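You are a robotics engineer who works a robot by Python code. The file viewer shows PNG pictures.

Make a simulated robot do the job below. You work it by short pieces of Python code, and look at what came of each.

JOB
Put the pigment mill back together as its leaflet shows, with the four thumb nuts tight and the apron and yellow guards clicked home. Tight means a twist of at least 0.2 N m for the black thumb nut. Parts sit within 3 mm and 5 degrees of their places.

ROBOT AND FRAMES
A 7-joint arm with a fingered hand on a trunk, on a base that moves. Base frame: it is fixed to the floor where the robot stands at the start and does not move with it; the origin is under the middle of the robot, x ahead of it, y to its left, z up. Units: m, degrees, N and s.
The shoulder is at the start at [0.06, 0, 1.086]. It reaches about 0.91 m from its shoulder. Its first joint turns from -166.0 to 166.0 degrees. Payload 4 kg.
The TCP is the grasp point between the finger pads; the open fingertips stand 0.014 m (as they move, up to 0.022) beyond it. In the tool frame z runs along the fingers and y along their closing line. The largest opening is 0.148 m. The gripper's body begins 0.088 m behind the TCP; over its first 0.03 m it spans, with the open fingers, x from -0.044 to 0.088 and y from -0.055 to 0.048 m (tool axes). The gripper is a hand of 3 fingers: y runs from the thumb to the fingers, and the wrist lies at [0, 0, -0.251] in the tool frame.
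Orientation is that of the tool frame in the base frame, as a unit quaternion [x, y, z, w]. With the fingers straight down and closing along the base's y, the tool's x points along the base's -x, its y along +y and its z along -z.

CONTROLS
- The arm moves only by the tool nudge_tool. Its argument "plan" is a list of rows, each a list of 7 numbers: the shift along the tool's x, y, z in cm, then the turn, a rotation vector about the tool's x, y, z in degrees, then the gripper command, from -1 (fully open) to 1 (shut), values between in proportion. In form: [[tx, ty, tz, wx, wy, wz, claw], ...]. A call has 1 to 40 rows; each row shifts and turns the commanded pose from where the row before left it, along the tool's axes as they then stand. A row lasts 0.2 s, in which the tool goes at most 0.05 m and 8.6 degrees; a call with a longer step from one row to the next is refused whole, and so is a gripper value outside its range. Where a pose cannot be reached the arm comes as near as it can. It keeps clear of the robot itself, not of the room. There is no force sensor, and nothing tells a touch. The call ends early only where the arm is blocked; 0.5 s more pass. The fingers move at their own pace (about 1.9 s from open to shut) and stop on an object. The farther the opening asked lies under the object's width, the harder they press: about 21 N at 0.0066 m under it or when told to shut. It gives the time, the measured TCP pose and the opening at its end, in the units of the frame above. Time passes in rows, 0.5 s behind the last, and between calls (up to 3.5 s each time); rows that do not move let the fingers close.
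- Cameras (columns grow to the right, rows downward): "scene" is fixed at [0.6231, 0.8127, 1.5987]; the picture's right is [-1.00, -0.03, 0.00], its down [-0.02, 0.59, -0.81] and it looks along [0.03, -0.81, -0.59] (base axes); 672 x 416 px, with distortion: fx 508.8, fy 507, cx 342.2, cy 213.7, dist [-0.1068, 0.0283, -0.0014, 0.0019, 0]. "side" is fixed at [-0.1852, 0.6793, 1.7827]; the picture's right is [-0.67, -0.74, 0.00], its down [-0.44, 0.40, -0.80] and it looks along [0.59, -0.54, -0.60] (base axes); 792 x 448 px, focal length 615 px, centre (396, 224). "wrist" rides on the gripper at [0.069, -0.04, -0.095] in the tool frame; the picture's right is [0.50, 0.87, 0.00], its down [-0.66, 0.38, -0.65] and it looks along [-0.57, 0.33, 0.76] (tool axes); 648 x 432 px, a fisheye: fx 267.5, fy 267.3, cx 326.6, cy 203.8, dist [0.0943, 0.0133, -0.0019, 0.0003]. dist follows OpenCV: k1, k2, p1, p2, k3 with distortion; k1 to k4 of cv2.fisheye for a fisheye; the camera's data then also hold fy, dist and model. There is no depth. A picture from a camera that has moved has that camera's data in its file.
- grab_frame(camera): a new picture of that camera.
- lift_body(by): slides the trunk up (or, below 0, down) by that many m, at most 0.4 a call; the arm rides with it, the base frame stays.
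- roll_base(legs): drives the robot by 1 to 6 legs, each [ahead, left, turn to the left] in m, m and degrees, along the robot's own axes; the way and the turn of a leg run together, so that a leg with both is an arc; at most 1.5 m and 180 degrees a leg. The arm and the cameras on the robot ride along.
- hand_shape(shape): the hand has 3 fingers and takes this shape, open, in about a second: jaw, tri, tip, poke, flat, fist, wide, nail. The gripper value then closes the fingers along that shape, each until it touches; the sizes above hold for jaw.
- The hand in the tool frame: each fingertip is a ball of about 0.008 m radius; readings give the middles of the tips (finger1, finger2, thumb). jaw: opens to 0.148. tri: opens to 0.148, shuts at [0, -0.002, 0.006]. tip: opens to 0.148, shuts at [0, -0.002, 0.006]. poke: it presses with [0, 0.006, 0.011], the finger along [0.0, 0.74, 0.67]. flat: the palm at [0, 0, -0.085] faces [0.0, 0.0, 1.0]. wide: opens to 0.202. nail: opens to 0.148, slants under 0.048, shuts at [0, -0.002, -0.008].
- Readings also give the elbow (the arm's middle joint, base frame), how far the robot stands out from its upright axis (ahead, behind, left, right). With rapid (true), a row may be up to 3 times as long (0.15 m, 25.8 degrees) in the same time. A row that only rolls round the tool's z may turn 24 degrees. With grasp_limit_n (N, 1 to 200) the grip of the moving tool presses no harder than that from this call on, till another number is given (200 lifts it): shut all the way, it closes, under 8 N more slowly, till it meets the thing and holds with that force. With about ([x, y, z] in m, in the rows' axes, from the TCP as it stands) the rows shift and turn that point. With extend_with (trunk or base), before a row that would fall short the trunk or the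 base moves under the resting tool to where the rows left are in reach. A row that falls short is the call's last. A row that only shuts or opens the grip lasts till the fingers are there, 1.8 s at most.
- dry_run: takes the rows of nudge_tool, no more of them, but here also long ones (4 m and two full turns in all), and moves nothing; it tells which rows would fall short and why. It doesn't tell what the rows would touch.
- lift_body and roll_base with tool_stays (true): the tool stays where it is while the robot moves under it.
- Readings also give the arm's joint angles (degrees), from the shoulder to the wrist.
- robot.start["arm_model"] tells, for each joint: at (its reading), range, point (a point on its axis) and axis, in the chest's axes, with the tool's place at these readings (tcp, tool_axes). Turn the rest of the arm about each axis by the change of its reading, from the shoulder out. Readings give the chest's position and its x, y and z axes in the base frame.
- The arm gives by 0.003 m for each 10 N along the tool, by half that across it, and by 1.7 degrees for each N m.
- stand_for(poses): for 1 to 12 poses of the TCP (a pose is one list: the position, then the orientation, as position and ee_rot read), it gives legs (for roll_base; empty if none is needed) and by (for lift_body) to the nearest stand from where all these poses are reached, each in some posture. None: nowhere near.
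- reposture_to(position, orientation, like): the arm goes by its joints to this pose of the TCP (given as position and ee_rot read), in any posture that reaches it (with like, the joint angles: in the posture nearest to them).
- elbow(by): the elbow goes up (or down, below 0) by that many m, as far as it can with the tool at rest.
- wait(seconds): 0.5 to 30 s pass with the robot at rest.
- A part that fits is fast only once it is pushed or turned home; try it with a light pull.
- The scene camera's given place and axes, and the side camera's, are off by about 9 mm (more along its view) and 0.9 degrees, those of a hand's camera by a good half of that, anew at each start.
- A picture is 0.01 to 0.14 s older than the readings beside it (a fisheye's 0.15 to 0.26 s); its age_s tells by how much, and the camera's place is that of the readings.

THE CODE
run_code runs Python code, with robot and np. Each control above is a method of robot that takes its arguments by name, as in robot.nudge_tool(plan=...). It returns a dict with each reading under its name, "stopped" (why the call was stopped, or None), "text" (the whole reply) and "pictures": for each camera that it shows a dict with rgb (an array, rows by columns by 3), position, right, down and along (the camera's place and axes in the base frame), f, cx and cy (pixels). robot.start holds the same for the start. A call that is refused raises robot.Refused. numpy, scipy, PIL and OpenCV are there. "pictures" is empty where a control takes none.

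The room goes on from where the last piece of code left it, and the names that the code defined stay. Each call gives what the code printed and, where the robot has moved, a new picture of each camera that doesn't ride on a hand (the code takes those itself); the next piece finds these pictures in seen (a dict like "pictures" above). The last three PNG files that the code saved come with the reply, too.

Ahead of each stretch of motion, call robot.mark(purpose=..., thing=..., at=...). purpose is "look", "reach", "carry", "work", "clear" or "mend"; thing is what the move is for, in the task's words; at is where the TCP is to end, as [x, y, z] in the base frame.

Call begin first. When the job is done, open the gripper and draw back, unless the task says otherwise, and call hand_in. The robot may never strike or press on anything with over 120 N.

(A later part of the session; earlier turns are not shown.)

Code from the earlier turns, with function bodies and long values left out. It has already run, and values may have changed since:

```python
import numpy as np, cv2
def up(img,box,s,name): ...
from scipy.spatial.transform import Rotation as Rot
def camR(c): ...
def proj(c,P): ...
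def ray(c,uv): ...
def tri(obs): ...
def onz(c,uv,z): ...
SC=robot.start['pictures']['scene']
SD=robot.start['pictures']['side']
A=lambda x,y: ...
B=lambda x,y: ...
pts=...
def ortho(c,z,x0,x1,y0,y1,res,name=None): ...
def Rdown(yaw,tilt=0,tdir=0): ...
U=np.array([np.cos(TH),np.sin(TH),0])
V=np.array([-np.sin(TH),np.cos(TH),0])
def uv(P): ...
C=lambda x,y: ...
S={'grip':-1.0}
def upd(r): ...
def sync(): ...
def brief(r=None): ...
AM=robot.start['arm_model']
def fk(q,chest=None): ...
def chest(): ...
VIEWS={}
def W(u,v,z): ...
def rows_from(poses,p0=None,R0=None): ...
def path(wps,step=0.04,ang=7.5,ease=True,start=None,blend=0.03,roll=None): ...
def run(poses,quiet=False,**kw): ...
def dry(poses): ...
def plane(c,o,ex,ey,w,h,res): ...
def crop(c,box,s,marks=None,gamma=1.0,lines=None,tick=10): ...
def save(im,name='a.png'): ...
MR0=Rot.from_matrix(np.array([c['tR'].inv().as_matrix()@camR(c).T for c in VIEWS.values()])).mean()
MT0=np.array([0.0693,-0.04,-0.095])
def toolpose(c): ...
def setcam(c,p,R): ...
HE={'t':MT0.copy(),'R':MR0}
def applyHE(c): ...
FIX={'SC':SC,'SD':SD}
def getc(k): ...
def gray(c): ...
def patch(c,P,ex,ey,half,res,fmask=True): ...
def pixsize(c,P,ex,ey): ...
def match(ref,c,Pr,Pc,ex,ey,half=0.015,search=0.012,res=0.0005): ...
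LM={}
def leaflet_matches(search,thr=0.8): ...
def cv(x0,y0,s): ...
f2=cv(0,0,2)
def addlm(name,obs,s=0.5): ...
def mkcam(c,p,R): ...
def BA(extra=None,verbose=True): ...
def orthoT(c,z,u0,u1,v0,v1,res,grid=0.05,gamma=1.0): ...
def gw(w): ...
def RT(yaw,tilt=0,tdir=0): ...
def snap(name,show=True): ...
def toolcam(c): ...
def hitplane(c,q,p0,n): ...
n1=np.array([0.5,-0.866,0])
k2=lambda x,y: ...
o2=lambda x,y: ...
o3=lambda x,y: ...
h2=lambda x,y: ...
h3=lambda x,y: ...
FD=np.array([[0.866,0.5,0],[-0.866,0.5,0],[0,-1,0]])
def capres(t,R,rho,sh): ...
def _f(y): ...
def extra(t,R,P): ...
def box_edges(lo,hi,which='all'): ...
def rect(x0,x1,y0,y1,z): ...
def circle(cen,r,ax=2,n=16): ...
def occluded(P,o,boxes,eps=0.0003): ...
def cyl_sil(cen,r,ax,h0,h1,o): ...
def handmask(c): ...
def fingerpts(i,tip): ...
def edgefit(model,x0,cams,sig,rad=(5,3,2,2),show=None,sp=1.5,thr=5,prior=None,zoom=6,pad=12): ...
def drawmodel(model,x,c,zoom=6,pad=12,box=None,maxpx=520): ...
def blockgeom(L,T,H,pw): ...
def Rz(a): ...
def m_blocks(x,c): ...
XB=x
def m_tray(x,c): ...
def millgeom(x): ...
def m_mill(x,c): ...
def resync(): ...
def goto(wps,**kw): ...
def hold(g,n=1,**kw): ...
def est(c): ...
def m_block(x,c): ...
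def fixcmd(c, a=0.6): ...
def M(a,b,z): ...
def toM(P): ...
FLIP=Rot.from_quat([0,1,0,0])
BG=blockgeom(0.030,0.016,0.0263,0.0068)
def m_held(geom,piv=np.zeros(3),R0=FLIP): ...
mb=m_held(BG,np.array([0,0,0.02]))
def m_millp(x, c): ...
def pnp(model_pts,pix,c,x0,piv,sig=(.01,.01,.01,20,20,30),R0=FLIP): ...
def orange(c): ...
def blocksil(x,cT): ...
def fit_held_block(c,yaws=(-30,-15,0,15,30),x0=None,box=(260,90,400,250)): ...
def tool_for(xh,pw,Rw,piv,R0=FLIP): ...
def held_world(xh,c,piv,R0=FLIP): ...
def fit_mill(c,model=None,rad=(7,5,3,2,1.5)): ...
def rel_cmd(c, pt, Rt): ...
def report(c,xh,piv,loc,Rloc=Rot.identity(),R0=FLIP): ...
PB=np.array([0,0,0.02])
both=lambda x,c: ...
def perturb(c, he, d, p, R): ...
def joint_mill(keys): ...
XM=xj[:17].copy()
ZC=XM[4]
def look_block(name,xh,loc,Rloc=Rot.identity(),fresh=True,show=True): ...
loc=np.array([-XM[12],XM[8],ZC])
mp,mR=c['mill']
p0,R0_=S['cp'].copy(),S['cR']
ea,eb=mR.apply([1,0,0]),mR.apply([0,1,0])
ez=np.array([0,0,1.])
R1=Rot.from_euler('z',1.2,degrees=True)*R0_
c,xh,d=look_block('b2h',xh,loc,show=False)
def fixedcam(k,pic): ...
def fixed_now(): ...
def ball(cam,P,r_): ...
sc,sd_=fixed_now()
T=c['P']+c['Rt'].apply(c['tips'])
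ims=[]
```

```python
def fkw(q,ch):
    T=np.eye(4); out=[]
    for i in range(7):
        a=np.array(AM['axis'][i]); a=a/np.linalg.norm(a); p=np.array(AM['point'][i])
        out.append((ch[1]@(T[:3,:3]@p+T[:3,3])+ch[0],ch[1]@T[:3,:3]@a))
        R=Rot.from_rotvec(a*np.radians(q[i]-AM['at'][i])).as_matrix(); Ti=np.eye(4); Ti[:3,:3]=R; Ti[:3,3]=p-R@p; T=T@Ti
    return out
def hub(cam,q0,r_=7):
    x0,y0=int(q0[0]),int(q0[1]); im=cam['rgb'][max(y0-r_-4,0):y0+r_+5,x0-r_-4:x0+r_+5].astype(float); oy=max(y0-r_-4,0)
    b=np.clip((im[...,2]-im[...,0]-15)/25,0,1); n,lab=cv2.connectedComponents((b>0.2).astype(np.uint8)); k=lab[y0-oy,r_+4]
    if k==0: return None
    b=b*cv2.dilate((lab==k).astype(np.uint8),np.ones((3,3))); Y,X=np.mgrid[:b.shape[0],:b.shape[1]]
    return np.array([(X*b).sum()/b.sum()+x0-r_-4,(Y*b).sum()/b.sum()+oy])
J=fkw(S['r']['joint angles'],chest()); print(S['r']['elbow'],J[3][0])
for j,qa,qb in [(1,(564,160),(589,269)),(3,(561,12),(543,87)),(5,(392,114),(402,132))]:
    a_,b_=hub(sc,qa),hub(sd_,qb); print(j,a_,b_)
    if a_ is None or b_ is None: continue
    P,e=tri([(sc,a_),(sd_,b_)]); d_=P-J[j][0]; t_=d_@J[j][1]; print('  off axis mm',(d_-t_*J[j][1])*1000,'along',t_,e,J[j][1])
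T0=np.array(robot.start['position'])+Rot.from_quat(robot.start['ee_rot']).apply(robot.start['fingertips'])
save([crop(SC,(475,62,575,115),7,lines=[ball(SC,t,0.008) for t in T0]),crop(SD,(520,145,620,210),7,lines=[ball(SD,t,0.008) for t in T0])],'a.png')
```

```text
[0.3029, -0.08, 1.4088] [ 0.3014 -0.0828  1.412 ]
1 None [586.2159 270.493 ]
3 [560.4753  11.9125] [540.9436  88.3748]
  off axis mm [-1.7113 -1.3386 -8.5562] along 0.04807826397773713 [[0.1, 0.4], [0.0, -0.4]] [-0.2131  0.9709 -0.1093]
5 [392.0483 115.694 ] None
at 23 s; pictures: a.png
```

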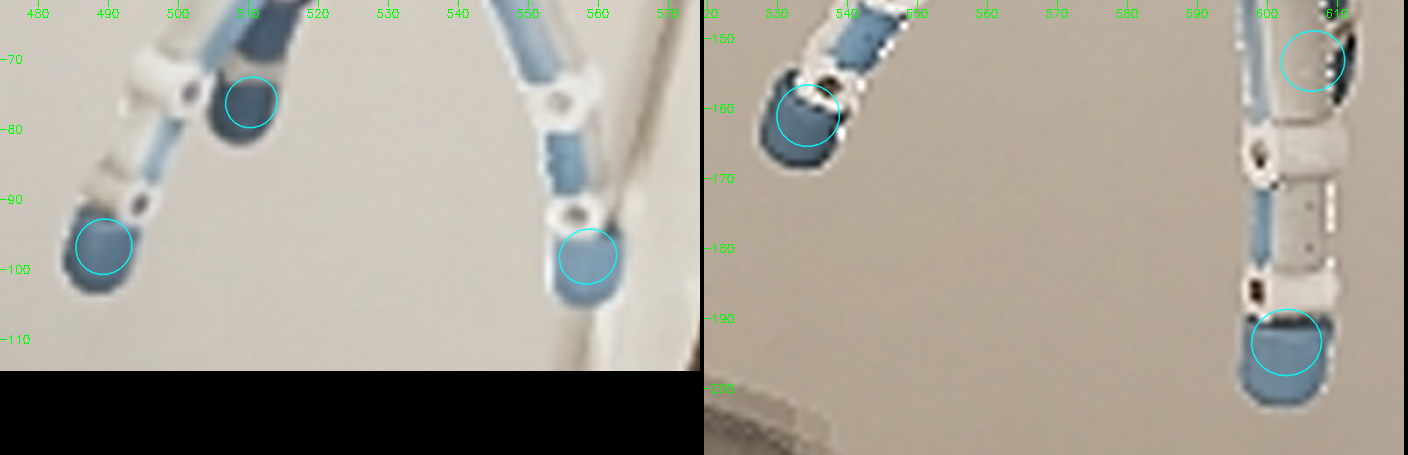

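```python
robot.mark(purpose='clear',thing='bearing block',at=list(S['cp']+[0,0,0.03]))
p0,R0_=S['cp']+0.0034*ez,S['cR']
run([(p0,R0_,1),(p0,R0_,gw(0.04)),(p0+0.008*ez,R0_,gw(0.044)),(p0+0.025*ez,R0_,gw(0.046))])
c=snap('b2i',False); fit_mill(c)
def m_seated(x,c):
    mp,mR=c['mill']; Rw=mR*Rot.from_rotvec(x[3:6],degrees=True)
    return [(BG[0][:8]+BG[0][12:],BG[1]+[((-1,-1,-1),(1,1,-x[2]))],mp+mR.apply(x[:3]+[0,0,ZC]),Rw)]
def check_block(c,a,b,z0=-0.010):
    best=[]
    for z in (z0,z0+0.004,z0+0.008):
        x,sd=edgefit(m_seated,[a,b,z,0,0,0],[c],[.0004,.0004,.004,1.5,1.5,1],rad=(4,3,2,1.5)); best.append((edgefit.q[0]*(1-edgefit.q[1]),x,edgefit.q))
    best.sort(key=lambda b:-b[0]); x=best[0][1]; print('seated',(x[:3]-[a,b,0])*1000,x[3:],best[0][2]); return x
x=check_block(c,-XM[12],XM[8]); save(drawmodel(m_seated,x,c,6,25),'a.png')
```

```text
t 24.5 stop None p [ 0.5491 -0.0188  0.9947] err mm [-0.9  0.  -1. ] deg [ 0.36 -0.07 -0.06] w 0.0452 q [-31.2, 8.0, -34.4, 121.7, 14.3, 53.9, -67.0] trunk [-0.521, 0.069]
mill [-0.3228 -0.1814] -0.02110423205883838 3.9133877858531045 [0.0022 0.1551] (645, 0.17107452656601063)
seated [  0.0021  -0.1608 -12.8756] [ 0.2317  1.5489 -0.2728] (123, 0.19953576234399584)
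at 25 s; pictures: scene, side, a.png
```

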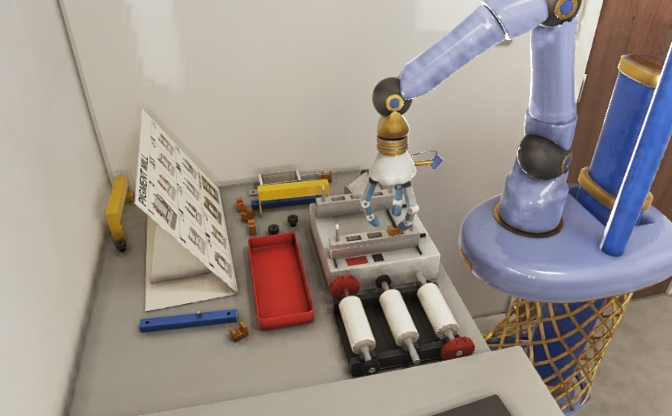

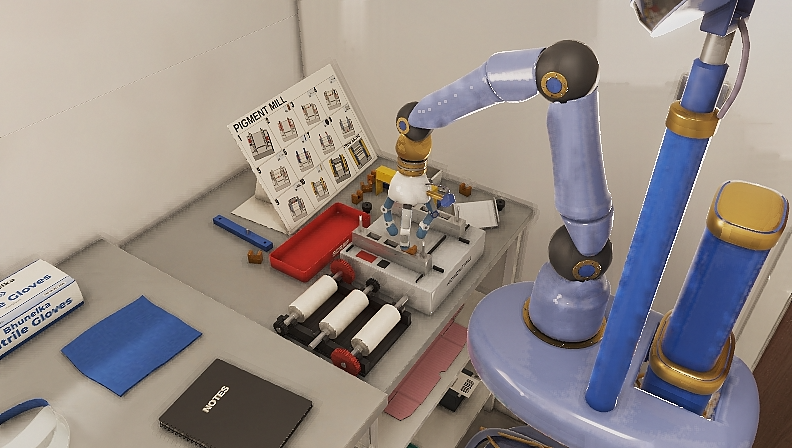

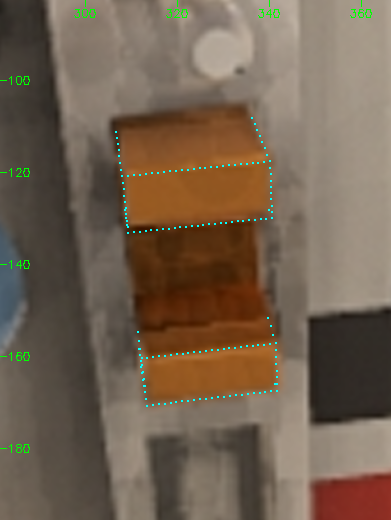

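```python
_ex0=extra
def extra2(t,R,P): return np.r_[_ex0(t,R,P),(t[2]-(MT0[2]-0.0099))/0.0004]
BA(extra2)
for k in ['b2d','b2e','b2f','b2g','b2h','b2i']:
    c=VIEWS[k]; c.pop('hm',None); c['hm']=handmask(c)&~(cv2.dilate(orange(c),np.ones((7,7)))>0)
XM[3]+=0.0065; XM[4]+=0.0065; XM[16]+=0.0065
def joint_mill(keys,hes=[.001,.0005,.0004,.08,.08,.06]):
    cams=[VIEWS[k] for k in keys]
    for i,c in enumerate(cams): c['ji']=i
    def model(x,c):
        (E,Bx,p,R),=m_mill(x[:17],c); i=c['ji']
        p,R=perturb(c,x[19:25],x[25+6*i:31+6*i],p,R); return [(E,Bx,p,R)]
    x0=np.r_[XM,0,0,np.zeros(6+6*len(cams))]
    sg=np.r_[.003,.003,.5,.003,.003,.002,.003,.003,.001,.001,.002,.002,.001,.001,.001,.001,0,0,0,hes,[.0006,.0006,.0006,.1,.1,.1]*len(cams)]
    x,sd=edgefit(model,x0,cams,sg,rad=(7,5,4,3,2,1.5),sp=2.5); print(x[:17]); print('he',x[19:22]*1000,x[22:25],sd[19:22]*1000,edgefit.q)
    for i,k in enumerate(keys): print(k,x[25+6*i:28+6*i]*1000,x[28+6*i:31+6*i])
    return x
xj=joint_mill(['w1','w2','b2d','b2e','b2f','b2h','b2i'])
```

```text
HE dt mm [-3.8981  2.2461 -9.2868] +- [0.9438 0.7049 0.3812] dr [ 0.1465 -0.1787 -0.1677] +- [0.0845 0.0801 0.0583]
w0 35 med 0.15 d [ 0.3 -0.4  0.3] [-0.04 -0.07 -0.06] []
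w1 51 med 0.12 d [-0.3  0.4  0.2] [ 0.04 -0.06  0.05] [('L_1_2', np.float64(1.7))]
w2 46 med 0.09 d [-2.1 -0.2 -0.3] [-0.06  0.12  0.25] []
w3 35 med 0.08 d [ 0.5  0.9 -0.4] [ 0.06  0.05 -0.03] []
w4 37 med 0.12 d [ 1.4 -0.3  0.8] [ 0.03 -0.11 -0.06] []
b2a 17 med 0.16 d [ 0.2 -0.5 -0.6] [ 0.01  0.06 -0.1 ] []
SC 41 med 0.29 d [-9.5 18.3  5.7] [-0.85 -0.34  0.41] [('L_0_3', np.float64(3.6)), ('L_7_2', np.float64(1.7))]
SD 61 med 0.15 d [-4.9  5.6 -2.1] [-0.25  0.32  0.1 ] []
[ 0.5599 -0.2385 -0.6307  0.9205  0.9587  0.1242 -0.1315  0.1043  0.075   0.028  -0.0947  0.0948  0.0449  0.0313  0.0172  0.0799  0.9981]
he [-0.3223  0.1102 -0.017 ] [-0.0836 -0.0286 -0.0336] [0.695  0.4443 0.3914] (2506, 0.12745768714917835)
w1 [-0.1018  0.234   0.7662] [ 0.0309  0.015  -0.0056]
w2 [-0.4814  0.0733  1.4704] [0.1067 0.1738 0.0275]
b2d [-0.4473 -0.6967  1.0213] [ 0.0093  0.0115 -0.1403]
b2e [ 1.0603 -0.1252 -0.5632] [-0.0032 -0.0618  0.0289]
b2f [-0.0001 -0.092  -0.6509] [-0.1755 -0.0787  0.234 ]
b2h [-0.3259  0.1921  0.7229] [ 0.0495 -0.0661 -0.0346]
b2i [ 0.3067  0.4585 -2.809 ] [ 0.0565 -0.0369 -0.0233]
at 25 s; pictures: none, as the robot has not moved
```

```python
XM=xj[:17].copy(); XM[16]=XM[4]+0.040; ZC=XM[4]; ZT=0.8495
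HE['t']=HE['t']+xj[19:22]; HE['R']=Rot.from_rotvec(xj[22:25],degrees=True)*HE['R']
for c in VIEWS.values(): applyHE(c); c.pop('hm',None)
c=snap('b2j',False); print(c['raw'][0],VIEWS['b2i']['raw'][0]); fit_mill(c); fit_mill(VIEWS['b2i'])
x=check_block(c,-XM[12],XM[8],-0.014)
VIEWS['b2a']['bl']=[1]; VIEWS['w2']['bl']=[2,3]; VIEWS['w4']['bl']=[1]; VIEWS['b2b']['bl']=[1]; VIEWS['b2d']['bl']=[2]
x0=XB.copy(); x0[4]=ZT; x0[:4]=[0.030,0.016,0.0263,0.0068]
sg=[0,0,0,0,.001]+[0,0,0]+[.003,.003,4]*3
XB,sd=edgefit(m_blocks,x0,[VIEWS[k] for k in ['b2a','w2','w4','b2b','b2d']],sg,rad=(4,3,2,1.5)); print(XB,edgefit.q)
print(uv(chest()[0]))
for t in (10,15,20,25):
    Rg=RT(25,t,15); print(t); dry([(W(XB[8],XB[9],0.876),Rg,0)])
```

```text
[ 0.476  -0.0456  1.0918] [ 0.476  -0.0456  1.0918]
mill [-0.4571 -0.3307] 0.04297662490346443 2.926699973686372 [-0.0238  0.0688] (661, 0.1473367604271793)
mill [-0.4559 -0.3351] 0.0420987890672907 2.921542010460376 [-0.0229  0.069 ] (661, 0.14681382172612506)
seated [  0.0695  -0.1745 -13.0984] [ 0.1524  1.8802 -0.2898] (123, 0.1990290980256929)
[  0.03     0.016    0.0263   0.0068   0.8504   0.7162  -0.0157 -18.756    0.8624  -0.0471  25.1894   0.8068  -0.3765  88.2233   0.8282  -0.4808  97.5408] (502, 0.24200161318215183)
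[ 0.1168 -0.1916  1.0873]
10
dry: every row is in reach
fingertips at the last pose, as now bent (base frame): [[0.814, 0.183, 0.865], [0.854, 0.217, 0.874], [0.864, 0.164, 0.871]]
15
dry: every row is in reach
fingertips at the last pose, as now bent (base frame): [[0.815, 0.183, 0.863], [0.854, 0.217, 0.876], [0.865, 0.164, 0.871]]
20
dry: every row is in reach
fingertips at the last pose, as now bent (base frame): [[0.816, 0.184, 0.86], [0.854, 0.217, 0.878], [0.865, 0.164, 0.872]]
25
dry: every row is in reach
fingertips at the last pose, as now bent (base frame): [[0.817, 0.185, 0.858], [0.854, 0.217, 0.881], [0.865, 0.164, 0.873]]
at 25 s; pictures: scene, side
```

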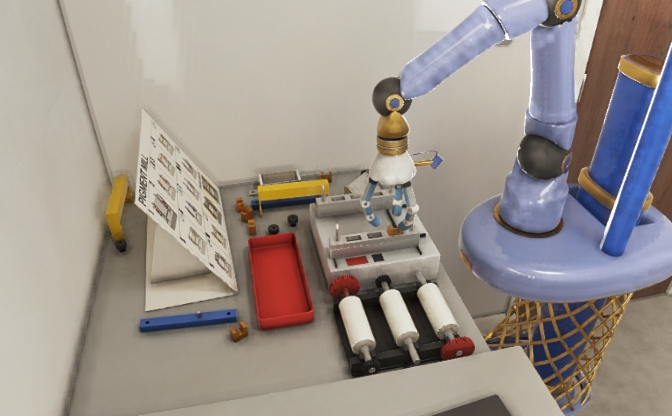

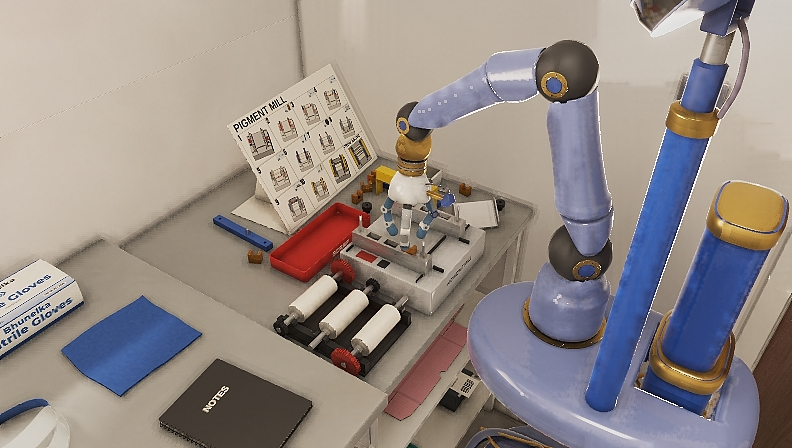

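```python
ks=['b2d','b2e','b2f','b2g','b2h','b2i']
chs=[VIEWS[k]['chest'] for k in VIEWS if 'chest' in VIEWS[k]]
CH=(np.mean([c_[0] for c_ in chs],0),Rot.from_matrix([c_[1] for c_ in chs]).mean().as_matrix()); print(CH[0],np.std([c_[0] for c_ in chs],0))
import io,contextlib
for k in ks:
    c=VIEWS[k]; c['hm']=handmask(c)&~(cv2.dilate(orange(c),np.ones((7,7)))>0)
    with contextlib.redirect_stdout(io.StringIO()): mp,mR=fit_mill(c)
    c.pop('hm')
    T=Rz(XM[2])*mR.inv(); pv=W(XM[0],XM[1],0)+T.apply(c['P']-mp); Rv=T*c['Rt']
    p,R,_=fk(c['q'],CH); R2=c['raw'][1]*MR0.inv(); pc=c['raw'][0]-R2.apply(MT0)
    f=lambda p_:np.round((p_-pv)*1000,1); g=lambda R_:np.round((R_*Rv.inv()).as_rotvec(degrees=True),2)
    print(k,'tcp',f(c['tp']),'cam',f(pc),'fk',f(p),'cmd',f(c['cp']),'|',g(c['tR']),g(R2),g(Rot.from_matrix(R)),g(c['cR']))
```

```text
[ 0.1637 -0.153   1.0862] [0.0006 0.0004 0.001 ]
b2d tcp [ 1.1  0.8 -1.3] cam [-0.2  0.6 -0.8] fk [-0.4  0.4 -0.3] cmd [ 0.8 -0.1 -0.6] | [-0.02  0.01  0.16] [0.01 0.02 0.14] [-0.05  0.13  0.16] [-0.48 -0.05  0.33]
b2e tcp [-0.3 -0.5  0.4] cam [-1.9  0.8  0.7] fk [-0.7  0.5  0.6] cmd [0.2 0.2 0.1] | [-0.01  0.06 -0.07] [0.   0.09 0.01] [-0.    0.01  0.01] [-0.14  0.2   0.19]
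b2f tcp [-0.1  0.9  1.2] cam [-0.  -0.7  0.2] fk [ 0.1 -0.3  1.8] cmd [0.1 0.4 0.9] | [ 0.22  0.02 -0.27] [ 0.21  0.19 -0.22] [ 0.21  0.06 -0.35] [-0.05 -0.09 -0.23]
b2g tcp [1.  1.1 0.2] cam [ 1.1 -0.7 -0.5] fk [-0.3  0.9 -0.1] cmd [ 0.5  0.9 -2.8] | [-0.18  0.06  0.09] [-0.06  0.03  0.13] [-0.05  0.14  0.15] [ 0.07  0.1  -0.03]
b2h tcp [ 1.1 -0.4 -0.3] cam [-0.3  0.1 -1.1] fk [ 0.4  0.2 -0.8] cmd [ 1.   0.5 -4.3] | [-0.06  0.16  0.02] [-0.07 -0.01  0.05] [-0.03  0.14 -0.04] [-0.23 -0.04  0.17]
b2i tcp [-0.7 -0.2  2.6] cam [ 0.1 -0.8  3.3] fk [-0.7 -0.1  3.4] cmd [ 0.3 -0.2  3.5] | [-0.04  0.09  0.05] [-0.03  0.03  0.02] [-0.02  0.07 -0.02] [-0.4   0.17  0.11]
at 25 s; pictures: none, as the robot has not moved
```

```python
print([ (k,VIEWS[k]['age_s']) for k in ks+['b2j']])
r=upd(robot.wait(seconds=0.5)); brief()
c=snap('b2k',False); print(c['raw'][0],c['age_s']); fit_mill(c);
```

```text
[('b2d', 0.198), ('b2e', 0.201), ('b2f', 0.17), ('b2g', 0.173), ('b2h', 0.192), ('b2i', 0.19), ('b2j', 0.19)]
t 25.0 stop None p [ 0.5494 -0.0187  0.9942] err mm [-0.6  0.1 -1.5] deg [ 0.26  0.06 -0.05] w 0.0452 q [-31.2, 8.2, -34.4, 121.6, 14.4, 54.0, -67.1] trunk [-0.521, 0.069]
[ 0.4764 -0.0455  1.0915] 0.201
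mill [ 0.272  -0.2716] 0.053575186627163096 -0.566371118513498 [-0.0078  0.116 ] (656, 0.13994170067325473)
at 25 s; pictures: scene, side
```

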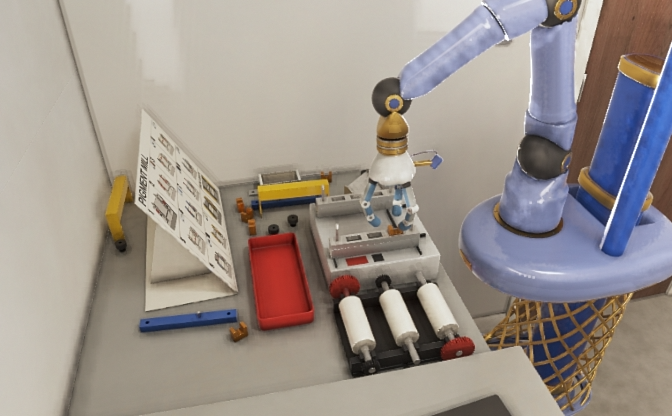

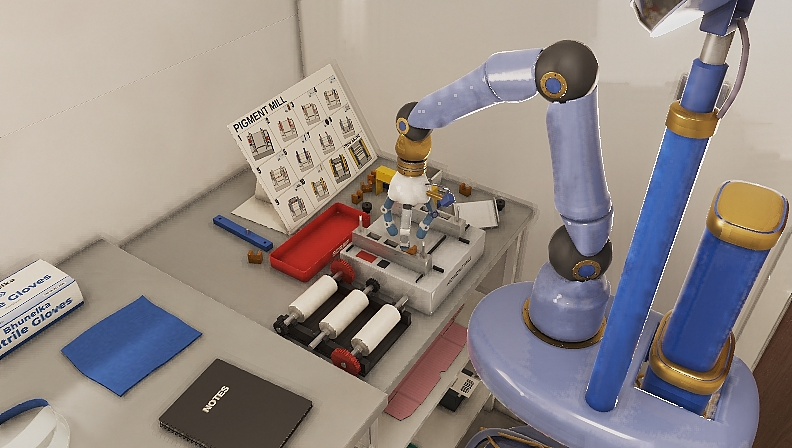

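```python
cT=toolcam(c)
for nm,qs in {'open thumb':[(301,215),(270,330)],'0.0447':[(431,268),(279,333)],'0.030':[(487,291),(328,337)],'0.018':[(548,314),(396,350)]}.items():
    print(nm,[np.round(hitplane(cT,f2(*q),[0.0095,0,0],np.array([1,0,0.]))[1:]*[-1,1],4) for q in qs])
for nm,qs in {'open f1':[(1004,215),(1045,334)],'0.037':[(881,256),(1002,335)],'0.031':[(850,267),(972,340)],'0.013':[(769,307),(896,357)]}.items():
    P=[hitplane(cT,f2(*q),n1*0.0095,n1) for q in qs]; print(nm,[np.round([p@[0.866,0.5,0],p[2]],4) for p in P])
sc,sd_=fixed_now()
Rt=c['Rt']; o=c['P']
def toolplane(cam,ex,w=0.22,h=0.36,res=0.0004):
    im=plane(cam,o-Rt.apply(ex)*w/2+Rt.apply([0,0,-0.33]),Rt.apply(ex),Rt.apply([0,0,1]),w,h,res)
    for z in np.arange(-0.3,0.03,0.02):
        for x in np.arange(-0.1,0.101,0.02): cv2.drawMarker(im,(int((x+w/2)/res),int((z+0.33)/res)),(0,255,0) if abs(x)+abs(z)>1e-6 else (255,0,0),0,5)
    return im
save(toolplane(sc,np.array([0.866,-0.5,0])),'a.png')
```

```text
open thumb [array([ 0.0777, -0.0203]), array([ 0.0661, -0.0493])]
0.0447 [array([ 0.0523, -0.0188]), array([ 0.0648, -0.0492])]
0.030 [array([ 0.0413, -0.0181]), array([ 0.0588, -0.046 ])]
0.018 [array([ 0.029 , -0.0165]), array([ 0.0494, -0.0428])]
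open f1 [array([ 0.0777, -0.0186]), array([ 0.0667, -0.0499])]
0.037 [array([ 0.0543, -0.0147]), array([ 0.0617, -0.0467])]
0.031 [array([ 0.0482, -0.0138]), array([ 0.0577, -0.0453])]
0.013 [array([ 0.031 , -0.0151]), array([ 0.0469, -0.0423])]
at 25 s; pictures: a.png
```

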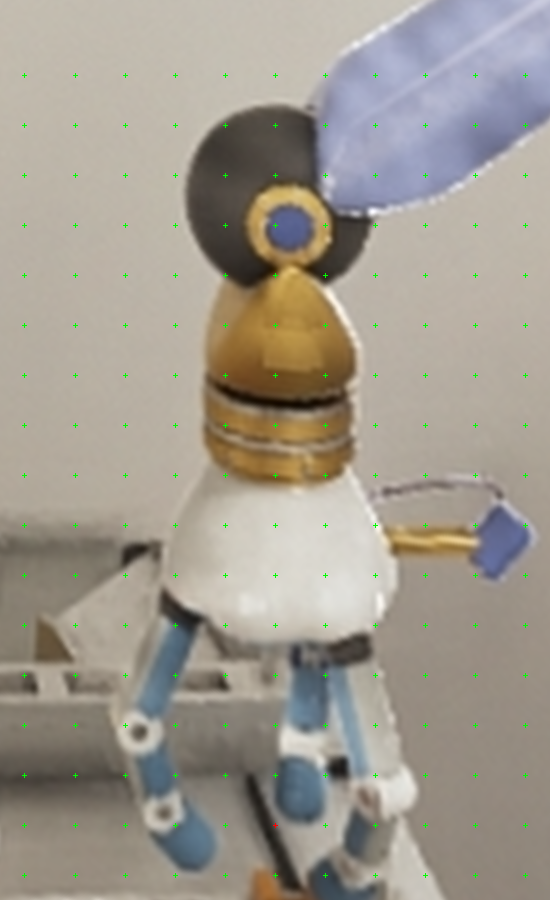

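```python
def fingerpts(i,tip):
    rt=tip@FD[i]; zz=np.array([0,0,1.]); lat=tip-FD[i]*rt-zz*tip[2]
    if i==2: dr=np.interp(rt,[0.008,0.018,0.03,0.045,0.082],[0.021,0.029,0.041,0.052,0.078]); dz=-0.018; pr=np.interp(rt,[0.008,0.018,0.03,0.045,0.082],[0.043,0.0494,0.0588,0.065,0.066])
    else: dr=np.interp(rt,[0.008,0.013,0.031,0.037,0.082],[0.026,0.031,0.048,0.054,0.078]); dz=np.interp(rt,[0.037,0.082],[-0.015,-0.019]); pr=np.interp(rt,[0.008,0.013,0.031,0.037,0.082],[0.044,0.047,0.0577,0.062,0.067])
    dip=FD[i]*dr+zz*dz+lat*0.75; pip=FD[i]*pr+zz*np.interp(rt,[0.01,0.045],[-0.042,-0.049])+lat*0.5; mcp=FD[i]*0.036+zz*-0.095
    o=[]
    for a,b,r0,r1 in [(tip,dip,0.009,0.0105),(dip,pip,0.0105,0.0115),(pip,mcp,0.0115,0.012)]:
        for t in np.linspace(0,1,7): o.append((a+(b-a)*t,r0+(r1-r0)*t))
    return o
def handspheres(rt):
    o=[]; rt=np.ones(3)*rt
    for i in range(3): o+=fingerpts(i,FD[i]*rt[i]+[0,0,0.0052])
    o+=[(np.array([0,0,-0.125]),0.04),(np.array([0,0,-0.17]),0.032),(np.array([0,0,-0.21]),0.033),(np.array([0,0,-0.251]),0.038)]
    o+=[(FD[i]*0.028+[0,0,-0.11],0.023) for i in range(3)]+[(np.array([0.074,-0.043,-0.108]),0.02),(np.array([0.045,-0.026,-0.108]),0.008)]
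    return np.array([p for p,r_ in o]),np.array([r_ for p,r_ in o])
OB={}
def obox(name,u,v,yaw,lo,hi,R=None): OB[name]=(W(u,v,0),R or Rz(yaw),np.array(lo,float),np.array(hi,float))
obox('table',0,0,0,(0.39,-0.7,0.5),(1.3,0.105,ZT)); obox('wallR',0,0,0,(-1,-1,0),(2,-0.603,2)); obox('wallB',0,0,0,(1.170,-1,0),(2,1,2)); obox('bench',0,0,0,(0.37,0.133,0),(1.3,1,0.89))
for nm,lo,hi in [('trayN',(0.707,-0.312),(0.715,-0.048)),('trayF',(0.818,-0.312),(0.826,-0.048)),('trayL',(0.707,-0.056),(0.826,-0.048)),('trayR',(0.707,-0.312),(0.826,-0.304))]: obox(nm,0,0,0,(*lo,ZT),(*hi,0.884))
mo=lambda nm,lo,hi:obox(nm,XM[0],XM[1],XM[2],lo,hi)
mo('base',(XM[6],-XM[5],ZT),(XM[7],XM[5],XM[3]))
for s,t in((1,'L'),(-1,'R')):
    mo('cheek'+t,(-0.095,s*0.075-0.014,0.9),(0.095,s*0.075+0.014,ZC))
    for a,w_ in((1,'F'),(-1,'N')): mo('stud'+w_+t,(a*0.08-0.003,s*0.075-0.003,ZC),(a*0.08+0.003,s*0.075+0.003,ZC+0.04))
def oblock(nm,u,v,yaw): obox(nm,u,v,yaw,(-0.015,-0.008,ZT),(0.015,0.008,ZT+0.0263))
def oseat(a,b): mo('seat%d%d'%(np.sign(a),np.sign(b)),(a-0.015,b-0.008,ZC),(a+0.015,b+0.008,ZC+0.0135))
oseat(-0.045,0.075); oblock('B1',*XB[8:11]); oblock('B3',*XB[11:14]); oblock('B5',*XB[14:17])
def obar(nm,a,b,z1):
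    a,b=uv(LM[a]['P']),uv(LM[b]['P']); d_=b-a; obox(nm,*((a+b)/2)[:2],np.degrees(np.arctan2(d_[1],d_[0])),(-0.095,-0.011,ZT),(0.095,0.011,z1)); print(nm,a,b)
obar('barL','barL_hN','barL_hF',ZT+0.014); obar('barR','barR_hN','barR_hF',ZT+0.014)
g=[uv(LM[n]['P']) for n in ['gFR','gFL','gNR','gNL']]; print(g); gc=np.mean(g,0)
obox('guard1',gc[0],gc[1],-2.5,(-0.09,-0.015,ZT),(0.09,0.015,ZT+0.082))
for n in ['nut1','nut2','nut3']: p=uv(LM[n]['P']); obox(n,p[0],p[1],0,(-0.012,-0.012,ZT),(0.012,0.012,ZT+0.023)); print(n,p)
PP=np.array([l['P'] for n,l in LM.items() if n.startswith('L_')]); m=PP.mean(0); vt=np.linalg.svd(PP-m)[2]; Ln=vt[2]*np.sign(vt[2][2]); Lr=np.cross([0,0,1],Ln); Lr/=np.linalg.norm(Lr); Lu=np.cross(Ln,Lr)
LBL=tri([(SC,pts['leafBL'][0]),(SD,pts['leafBL'][1])])[0]; print(uv(LBL))
OB['leaf']=(LBL-Ln*((LBL-m)@Ln),Rot.from_matrix(np.array([Lr,Lu,Ln]).T),np.array([0,-0.005,-0.006]),np.array([0.425,0.298,0.0]))
obox('rollers',0.565,0.012,0,(-0.105,-0.105,ZT),(0.105,0.105,0.91))
def sdist(P,ob):
    p,R,lo,hi=ob; L=R.inv().apply(P-p); d=np.maximum(lo-L,L-hi); return np.linalg.norm(np.maximum(d,0),axis=1)+np.minimum(d.max(1),0)
def clear(p,R,rt,skip=(),extra=None):
    P,r_=handspheres(rt)
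    if extra is not None: P=np.vstack([P,extra[0]]); r_=np.r_[r_,extra[1]]
    P=p+R.apply(P); return {k:(sdist(P,o)-r_).min() for k,o in OB.items() if k not in skip}
def g2r(g): return 0.008+0.037*(1-g)
def check(poses,skip=(),rt=None,extra=None,lim=0.008,pr=True):
    best={}; prev=None
    for i,(p,R,g) in enumerate(poses):
        for pp,RR in ([(p,R)] if prev is None else [((p+prev[0])/2,Rot.concatenate([R,prev[1]]).mean()),(p,R)]):
            for k,v in clear(pp,RR,g2r(g) if rt is None else rt,skip,extra).items():
                if v<best.get(k,(9,))[0]: best[k]=(v,i)
        prev=(p,R)
    if pr: print('clearance mm',{k:(round(float(v[0])*1000,1),v[1]) for k,v in best.items() if v[0]<lim})
    return min(v[0] for v in best.values())
def toolpose(c):
    raw=c.get('raw') or (c['position'],Rot.from_matrix(camR(c).T)); R2=raw[1]*MR0.inv(); Rs=[R2,c['tR']]; ps=[raw[0]-R2.apply(MT0),c['tp']]
    if 'chest' in c:
        ch=(np.r_[c['CH'][0][:2],c['chest'][0][2] if abs(c['chest'][0][2]-c['CH'][0][2])>0.0025 else c['CH'][0][2]],c['CH'][1]) if 'CH' in c else c['chest']
        p,R,_=fk(c['q'],ch); ps.append(p); Rs.append(Rot.from_matrix(R))
    return np.mean(ps,0),Rot.concatenate(Rs).mean()
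_snap=snap
def snap(name,show=False):
    c=_snap(name,show); c['CH']=CH; applyHE(c); return c
def goto(wps,settle=1,**kw):
    rk={k:kw.pop(k) for k in list(kw) if k in('grasp_limit_n','extend_with','rapid','quiet')}
    ps=path(wps,**kw); return run(ps+[ps[-1]]*settle,**rk)
def graspC(u,v,yaw,single,tilt=0,tdir=0,dz=0.0055,off=0.008):
    # 'single' finger on the end that lies in direction yaw; dz: ball centres below the block's top
    ty=yaw-[150,30,-90][single]; R=RT(ty,tilt,tdir)
    ctr=W(u,v,ZT+0.0263-dz)
    return ctr-R.apply(-FD[single]*off+[0,0,0.005]),R
pg,Rg=graspC(*XB[8:11],1,10,15)
pre=pg-Rg.apply([0,0,0.035])
ps=path([(S['cp']+[0,0,0.03],S['cR'],gw(0.046)),(W(0.76,-0.08,1.01),RT(-12,5,15),gw(0.046)),(pre,Rg,gw(0.046))])
check(ps+[(pg,Rg,gw(0.04))],skip=['B1']); dry(ps+[(pg,Rg,0)])
fixcmd(c)
robot.mark(purpose='reach',thing='bearing block',at=list(pg))
run(ps+[ps[-1]]); c=snap('b1a')
x,sd=edgefit(m_block,[XB[8],XB[9],ZT,XB[10]],[c],[.003,.003,.001,3],rad=(6,4,3,2,1.5),show=True); print(x,sd,edgefit.q)
```

```text
barL [ 0.877  -0.0985  0.8662] [ 1.0381 -0.1098  0.8648]
barR [ 0.6235 -0.4752  0.8661] [ 0.783  -0.4812  0.8669]
[array([ 0.7762, -0.454 ,  0.9342]), array([ 0.7788, -0.4273,  0.9318]), array([ 0.6057, -0.4458,  0.9304]), array([ 0.6033, -0.4206,  0.9321])]
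nut1 [ 0.7043 -0.3814  0.8742]
nut2 [ 0.7554 -0.3515  0.8747]
nut3 [ 0.4718 -0.5502  0.8752]
[ 0.8562 -0.1616  0.8581]
clearance mm {'studFL': (7.7, 4), 'barL': (7.3, 12)}
dry: every row is in reach
fingertips at the last pose, as now bent (base frame): [[0.82, 0.203, 0.867], [0.872, 0.213, 0.876], [0.855, 0.162, 0.868]]
t 28.1 stop None p [0.8429 0.1878 0.9098] err mm [-0.4 -0.3 -1.3] deg [-0.04  0.21  0.04] w 0.0452 q [-15.7, 73.2, -20.3, 23.0, 20.7, 75.2, -77.4] trunk [-0.521, 0.069]
[ 0.8634 -0.0472  0.8508 25.675 ] [0.0003 0.0001 0.0004 0.2584] (175, 0.18154477614379072)
at 28 s; pictures: scene, side, fit.png
```

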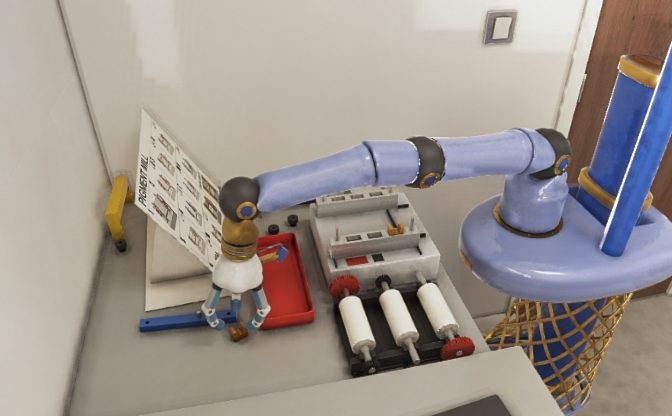

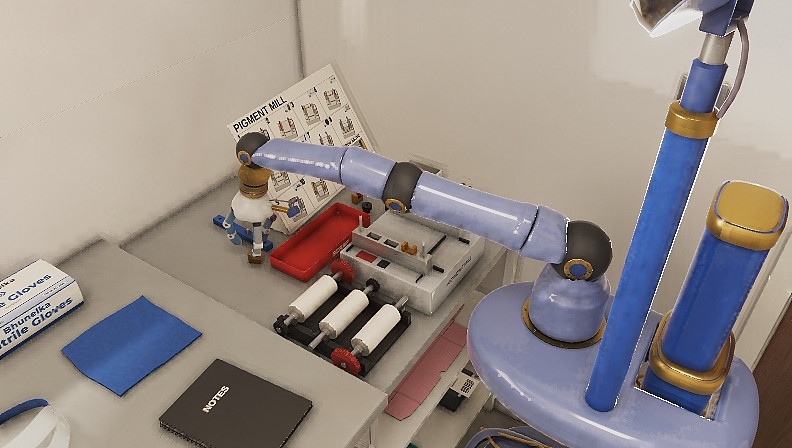

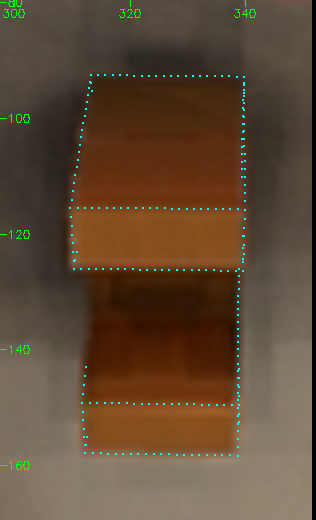

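```python
fixcmd(c)
pg,Rg=graspC(x[0]-0.0003,x[1],x[3],1,10,15,dz=0.007)
goto([(pg,Rg,gw(0.04))],step=0.016,settle=0,quiet=True)
hold(1,1,grasp_limit_n=6)
c=snap('b1b'); print(c['tips']*1000)
def expect(p,R,c,piv=PB,R0=FLIP):
    return np.r_[c['Rt'].inv().apply(p+R.apply(piv)-c['P']),(c['Rt'].inv()*R*R0.inv()).as_rotvec(degrees=True)]
xe=expect(W(x[0],x[1],ZT),Rz(x[3]),c); print(xe); xh=fit_held_block(c,x0=xe); save(drawmodel(mb,xh,c,5,30),'a.png')
```

```text
t 31.1 stop None p [0.8463 0.1912 0.8761] err mm [-2.9 -0.2  1. ] deg [0.01 0.11 0.03] w 0.0128 q [-14.3, 79.7, -19.8, 15.6, 20.6, 75.7, -76.6] trunk [-0.521, 0.069]
[[ 11.3   6.5   5.6]
 [-10.3   6.1   5.9]
 [  0.  -13.9   5.4]]
[  0.0041  -0.0035   0.0051   0.7923  10.0273 -29.939 ]
held [ 6.7452 -4.7065  1.7675] [ -0.7509   9.0701 -30.8308] sd [0.2669 0.1631 0.6503] [0.321  0.3734 0.2683] (126, 0.15286440028153087) iou 0.7860139567647404
at 31 s; pictures: scene, side, a.png
```

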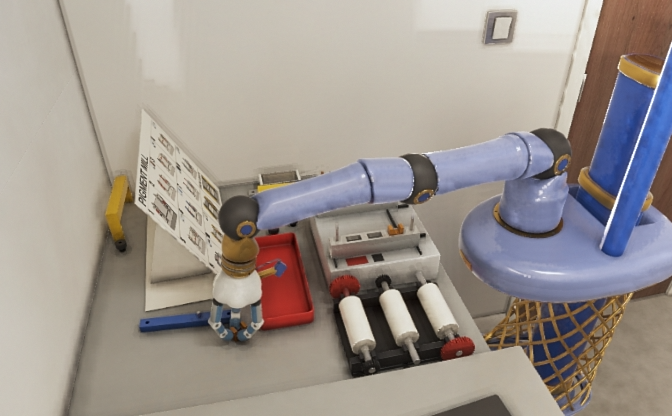

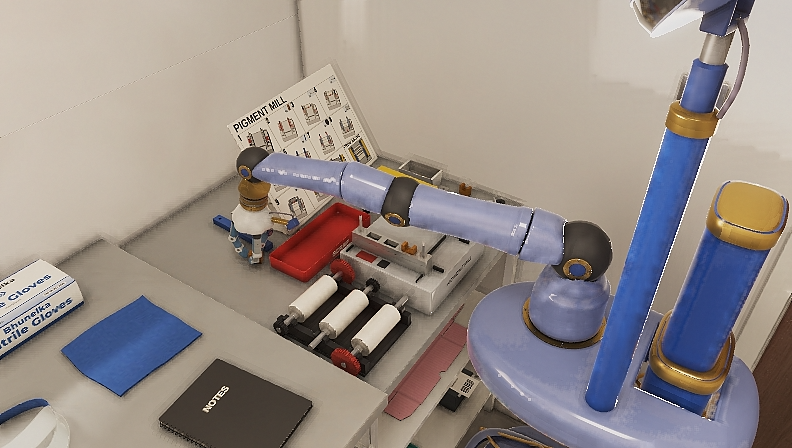

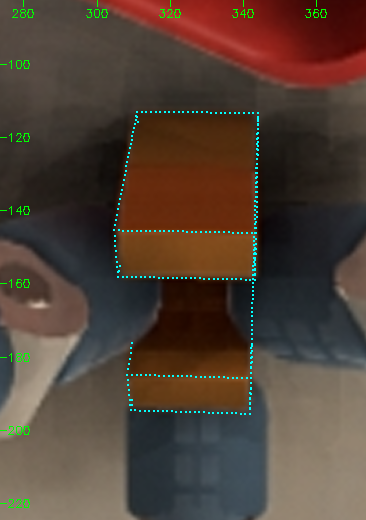

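```python
mp,mR=W(XM[0],XM[1],0),Rz(XM[2]); loc=np.array([-XM[12],-XM[8],ZC]); OB.pop('B1')
def heldspheres(xh):
    Rl_=Rot.from_rotvec(xh[3:6],degrees=True)*FLIP; P=np.array([[a,0,z] for a in(-0.008,0,0.008) for z in(0.007,0.019)])-PB
    return Rl_.apply(P)+xh[:3],np.full(6,0.01)
pt,Rt=tool_for(xh,mp+mR.apply(loc+[0,0,0.009]),mR,PB)
ps=path([(S['cp']+[0,0,0.05]-0.008*U,S['cR'],1),(W(0.70,-0.16,1.04),Rot.concatenate([S['cR'],Rt]).mean(),1),(pt+[0,0,0.045]+0.01*U+0.01*V,Rt,1),(pt,Rt,1)],step=0.04)
check(ps[1:],rt=0.014,extra=heldspheres(xh))
robot.mark(purpose='carry',thing='bearing block',at=list(pt-[0,0,0.014]))
run(ps+[ps[-1]])
c,xh,d=look_block('b1c',xh,loc)
```

```text
clearance mm {'cheekR': (6.0, 13)}
t 34.9 stop None p [ 0.5868 -0.1597  0.99  ] err mm [-0.   0.8 -0.6] deg [0.04 0.15 0.14] w 0.0122 q [-19.7, 4.7, -40.3, 126.9, 4.5, 40.7, -81.9] trunk [-0.521, 0.069]
held [ 5.0886 -5.8379  5.4934] [ -1.2256  -1.8263 -33.615 ] sd [0.3223 0.1656 0.7422] [0.2798 0.3881 0.2915] (118, 0.18093545643718134) iou 0.6718440201210575
mill [-1.6718  0.8393] 0.12445316478678303 0.2324456005072617 [-0.16    0.1419] (456, 0.12454619349306417)
part vs seat mm [ 6.46 -2.72  4.58] deg [ -2.43 -10.45   2.77]
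tips [[11.0, 5.4, 6.4], [-10.7, 5.5, 5.5], [0.0, -13.9, 5.4]]
at 35 s; pictures: scene, side, a.png
```

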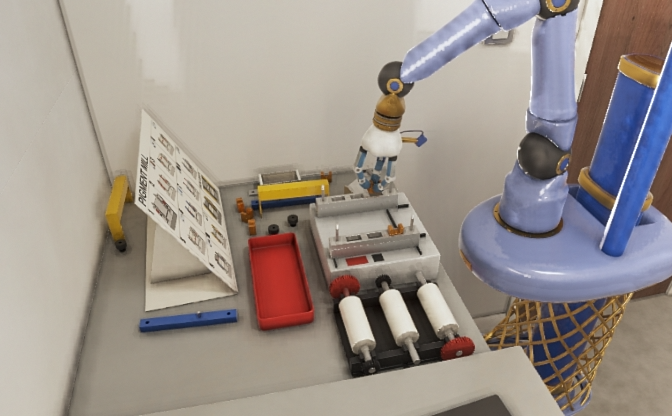

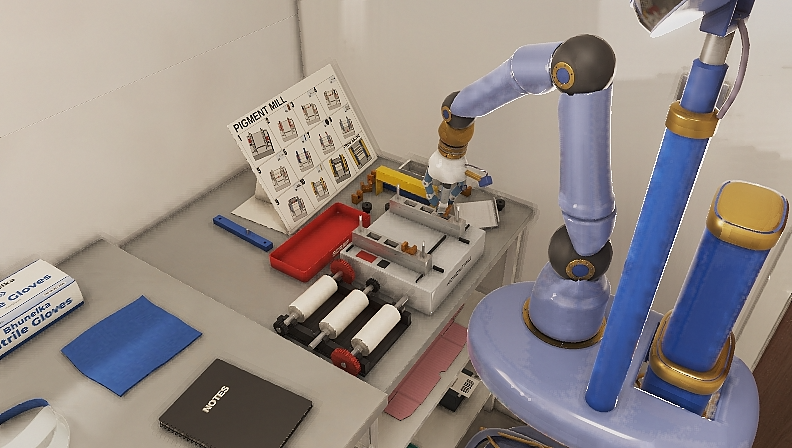

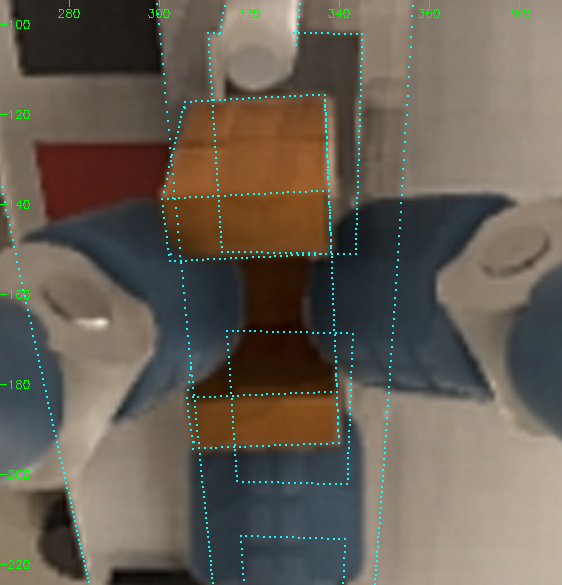

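```python
def align(c,xh,loc,h,piv=PB,Rloc=Rot.identity(),R0=FLIP,**kw):
    mp,mR=c['mill']; pt,Rt=rel_cmd(c,*tool_for(xh,mp+mR.apply(loc+[0,0,h]),mR*Rloc,piv,R0))
    kw.setdefault('step',0.012); kw.setdefault('ang',5)
    goto([(pt,Rt,S['grip'])],**kw); return pt,Rt
align(c,xh,loc,0.002)
c,xh,d=look_block('b1d',xh,loc)
```

```text
t 36.0 stop None p [ 0.5864 -0.158   0.9863] err mm [ 1.5  1.6 -0.9] deg [-0.06  0.05  0.08] w 0.0122 q [-20.9, 13.8, -43.9, 118.3, 9.9, 53.8, -84.2] trunk [-0.521, 0.069]
held [ 4.5486 -5.6343  6.6085] [ -1.2928  -1.3527 -33.3418] sd [0.317  0.1899 0.7689] [0.2833 0.3477 0.2858] (117, 0.21883281309863883) iou 0.7737491867884899
mill [-0.8272  0.9035] 0.01989451374844886 -1.19498374695492 [0.0303 0.8239] (453, 0.14141695344670124)
part vs seat mm [ 0.43 -0.78  2.03] deg [-0.07 -0.3  -0.12]
tips [[11.0, 5.4, 6.4], [-10.9, 4.5, 5.5], [0.0, -13.9, 5.4]]
at 36 s; pictures: scene, side, a.png
```

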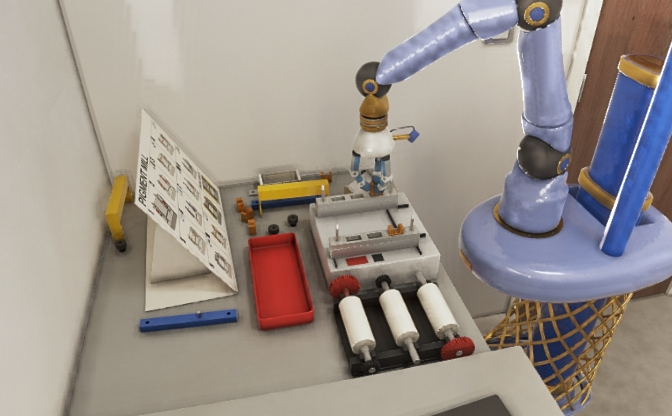

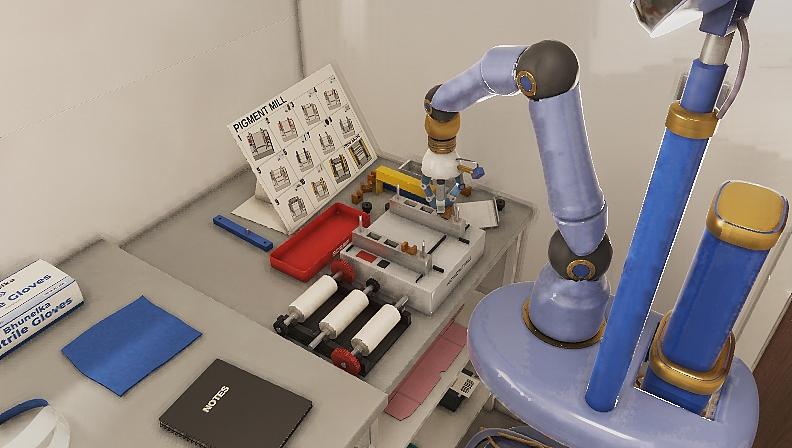

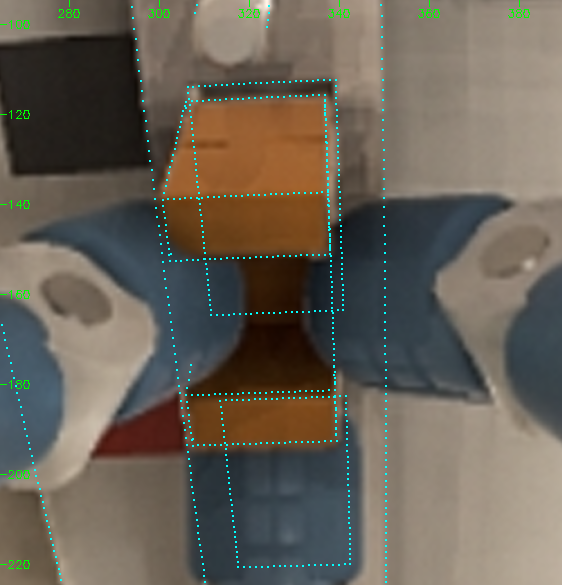

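```python
r=upd(robot.wait(seconds=0.5))
xh0=xh.copy(); c,xh,d=look_block('b1e',xh,loc,show=False)
def insert(c,xh,loc,depth,piv=PB,Rloc=Rot.identity(),R0=FLIP,du=0,dv=0,n=4):
    mp,mR=c['mill']; pt,Rt=rel_cmd(c,*tool_for(xh,mp+mR.apply(loc+[du,dv,0]),mR*Rloc,piv,R0)); h0=max((S['cp']-pt)[2]-0.0007,0.001); g=S['grip']
    hs=[h0]+list(np.linspace(0,-depth,n+1)[:])+[-depth]
    return run([(pt+h*ez,Rt,g) for h in hs])
insert(c,xh,loc,0.009,du=0.0002,n=3)
c,xh2,d=look_block('b1f',xh,loc)
```

```text
held [ 4.6192 -5.7     6.4323] [ -1.2685  -1.5075 -33.3432] sd [0.309  0.1797 0.7407] [0.2741 0.3448 0.2747] (117, 0.21450398425634207) iou 0.7754758980467389
mill [-0.6313  0.396 ] 0.1017440729329625 -0.058895648810092883 [-0.1282  0.1744] (419, 0.1178862531956459)
part vs seat mm [ 0.25 -0.53  1.45] deg [ 0.04  0.14 -0.11]
tips [[11.0, 5.4, 6.4], [-10.9, 4.5, 5.5], [0.0, -13.9, 5.4]]
t 37.8 stop None p [ 0.5852 -0.1597  0.9801] err mm [ 0.6 -0.6  3.4] deg [-0.08  0.08  0.2 ] w 0.0134 q [-20.5, 14.4, -43.5, 118.8, 10.4, 52.6, -84.7] trunk [-0.521, 0.069]
held [ 5.1773 -5.8401  3.5147] [ -1.6084  -0.8612 -32.8565] sd [0.2341 0.1271 0.5054] [0.2921 0.2859 0.3098] (120, 0.18717059064053043) iou 0.7727032726054854
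mill [-1.2972  0.1738] 0.15061921999027145 -0.3938690937564404 [-0.1008  0.1275] (429, 0.12162907895841948)
part vs seat mm [-0.37 -0.19 -0.87] deg [ 0.42  0.58 -0.54]
tips [[10.1, 5.8, 5.1], [-10.2, 6.5, 4.9], [0.0, -13.0, 4.6]]
at 38 s; pictures: scene, side, a.png
```

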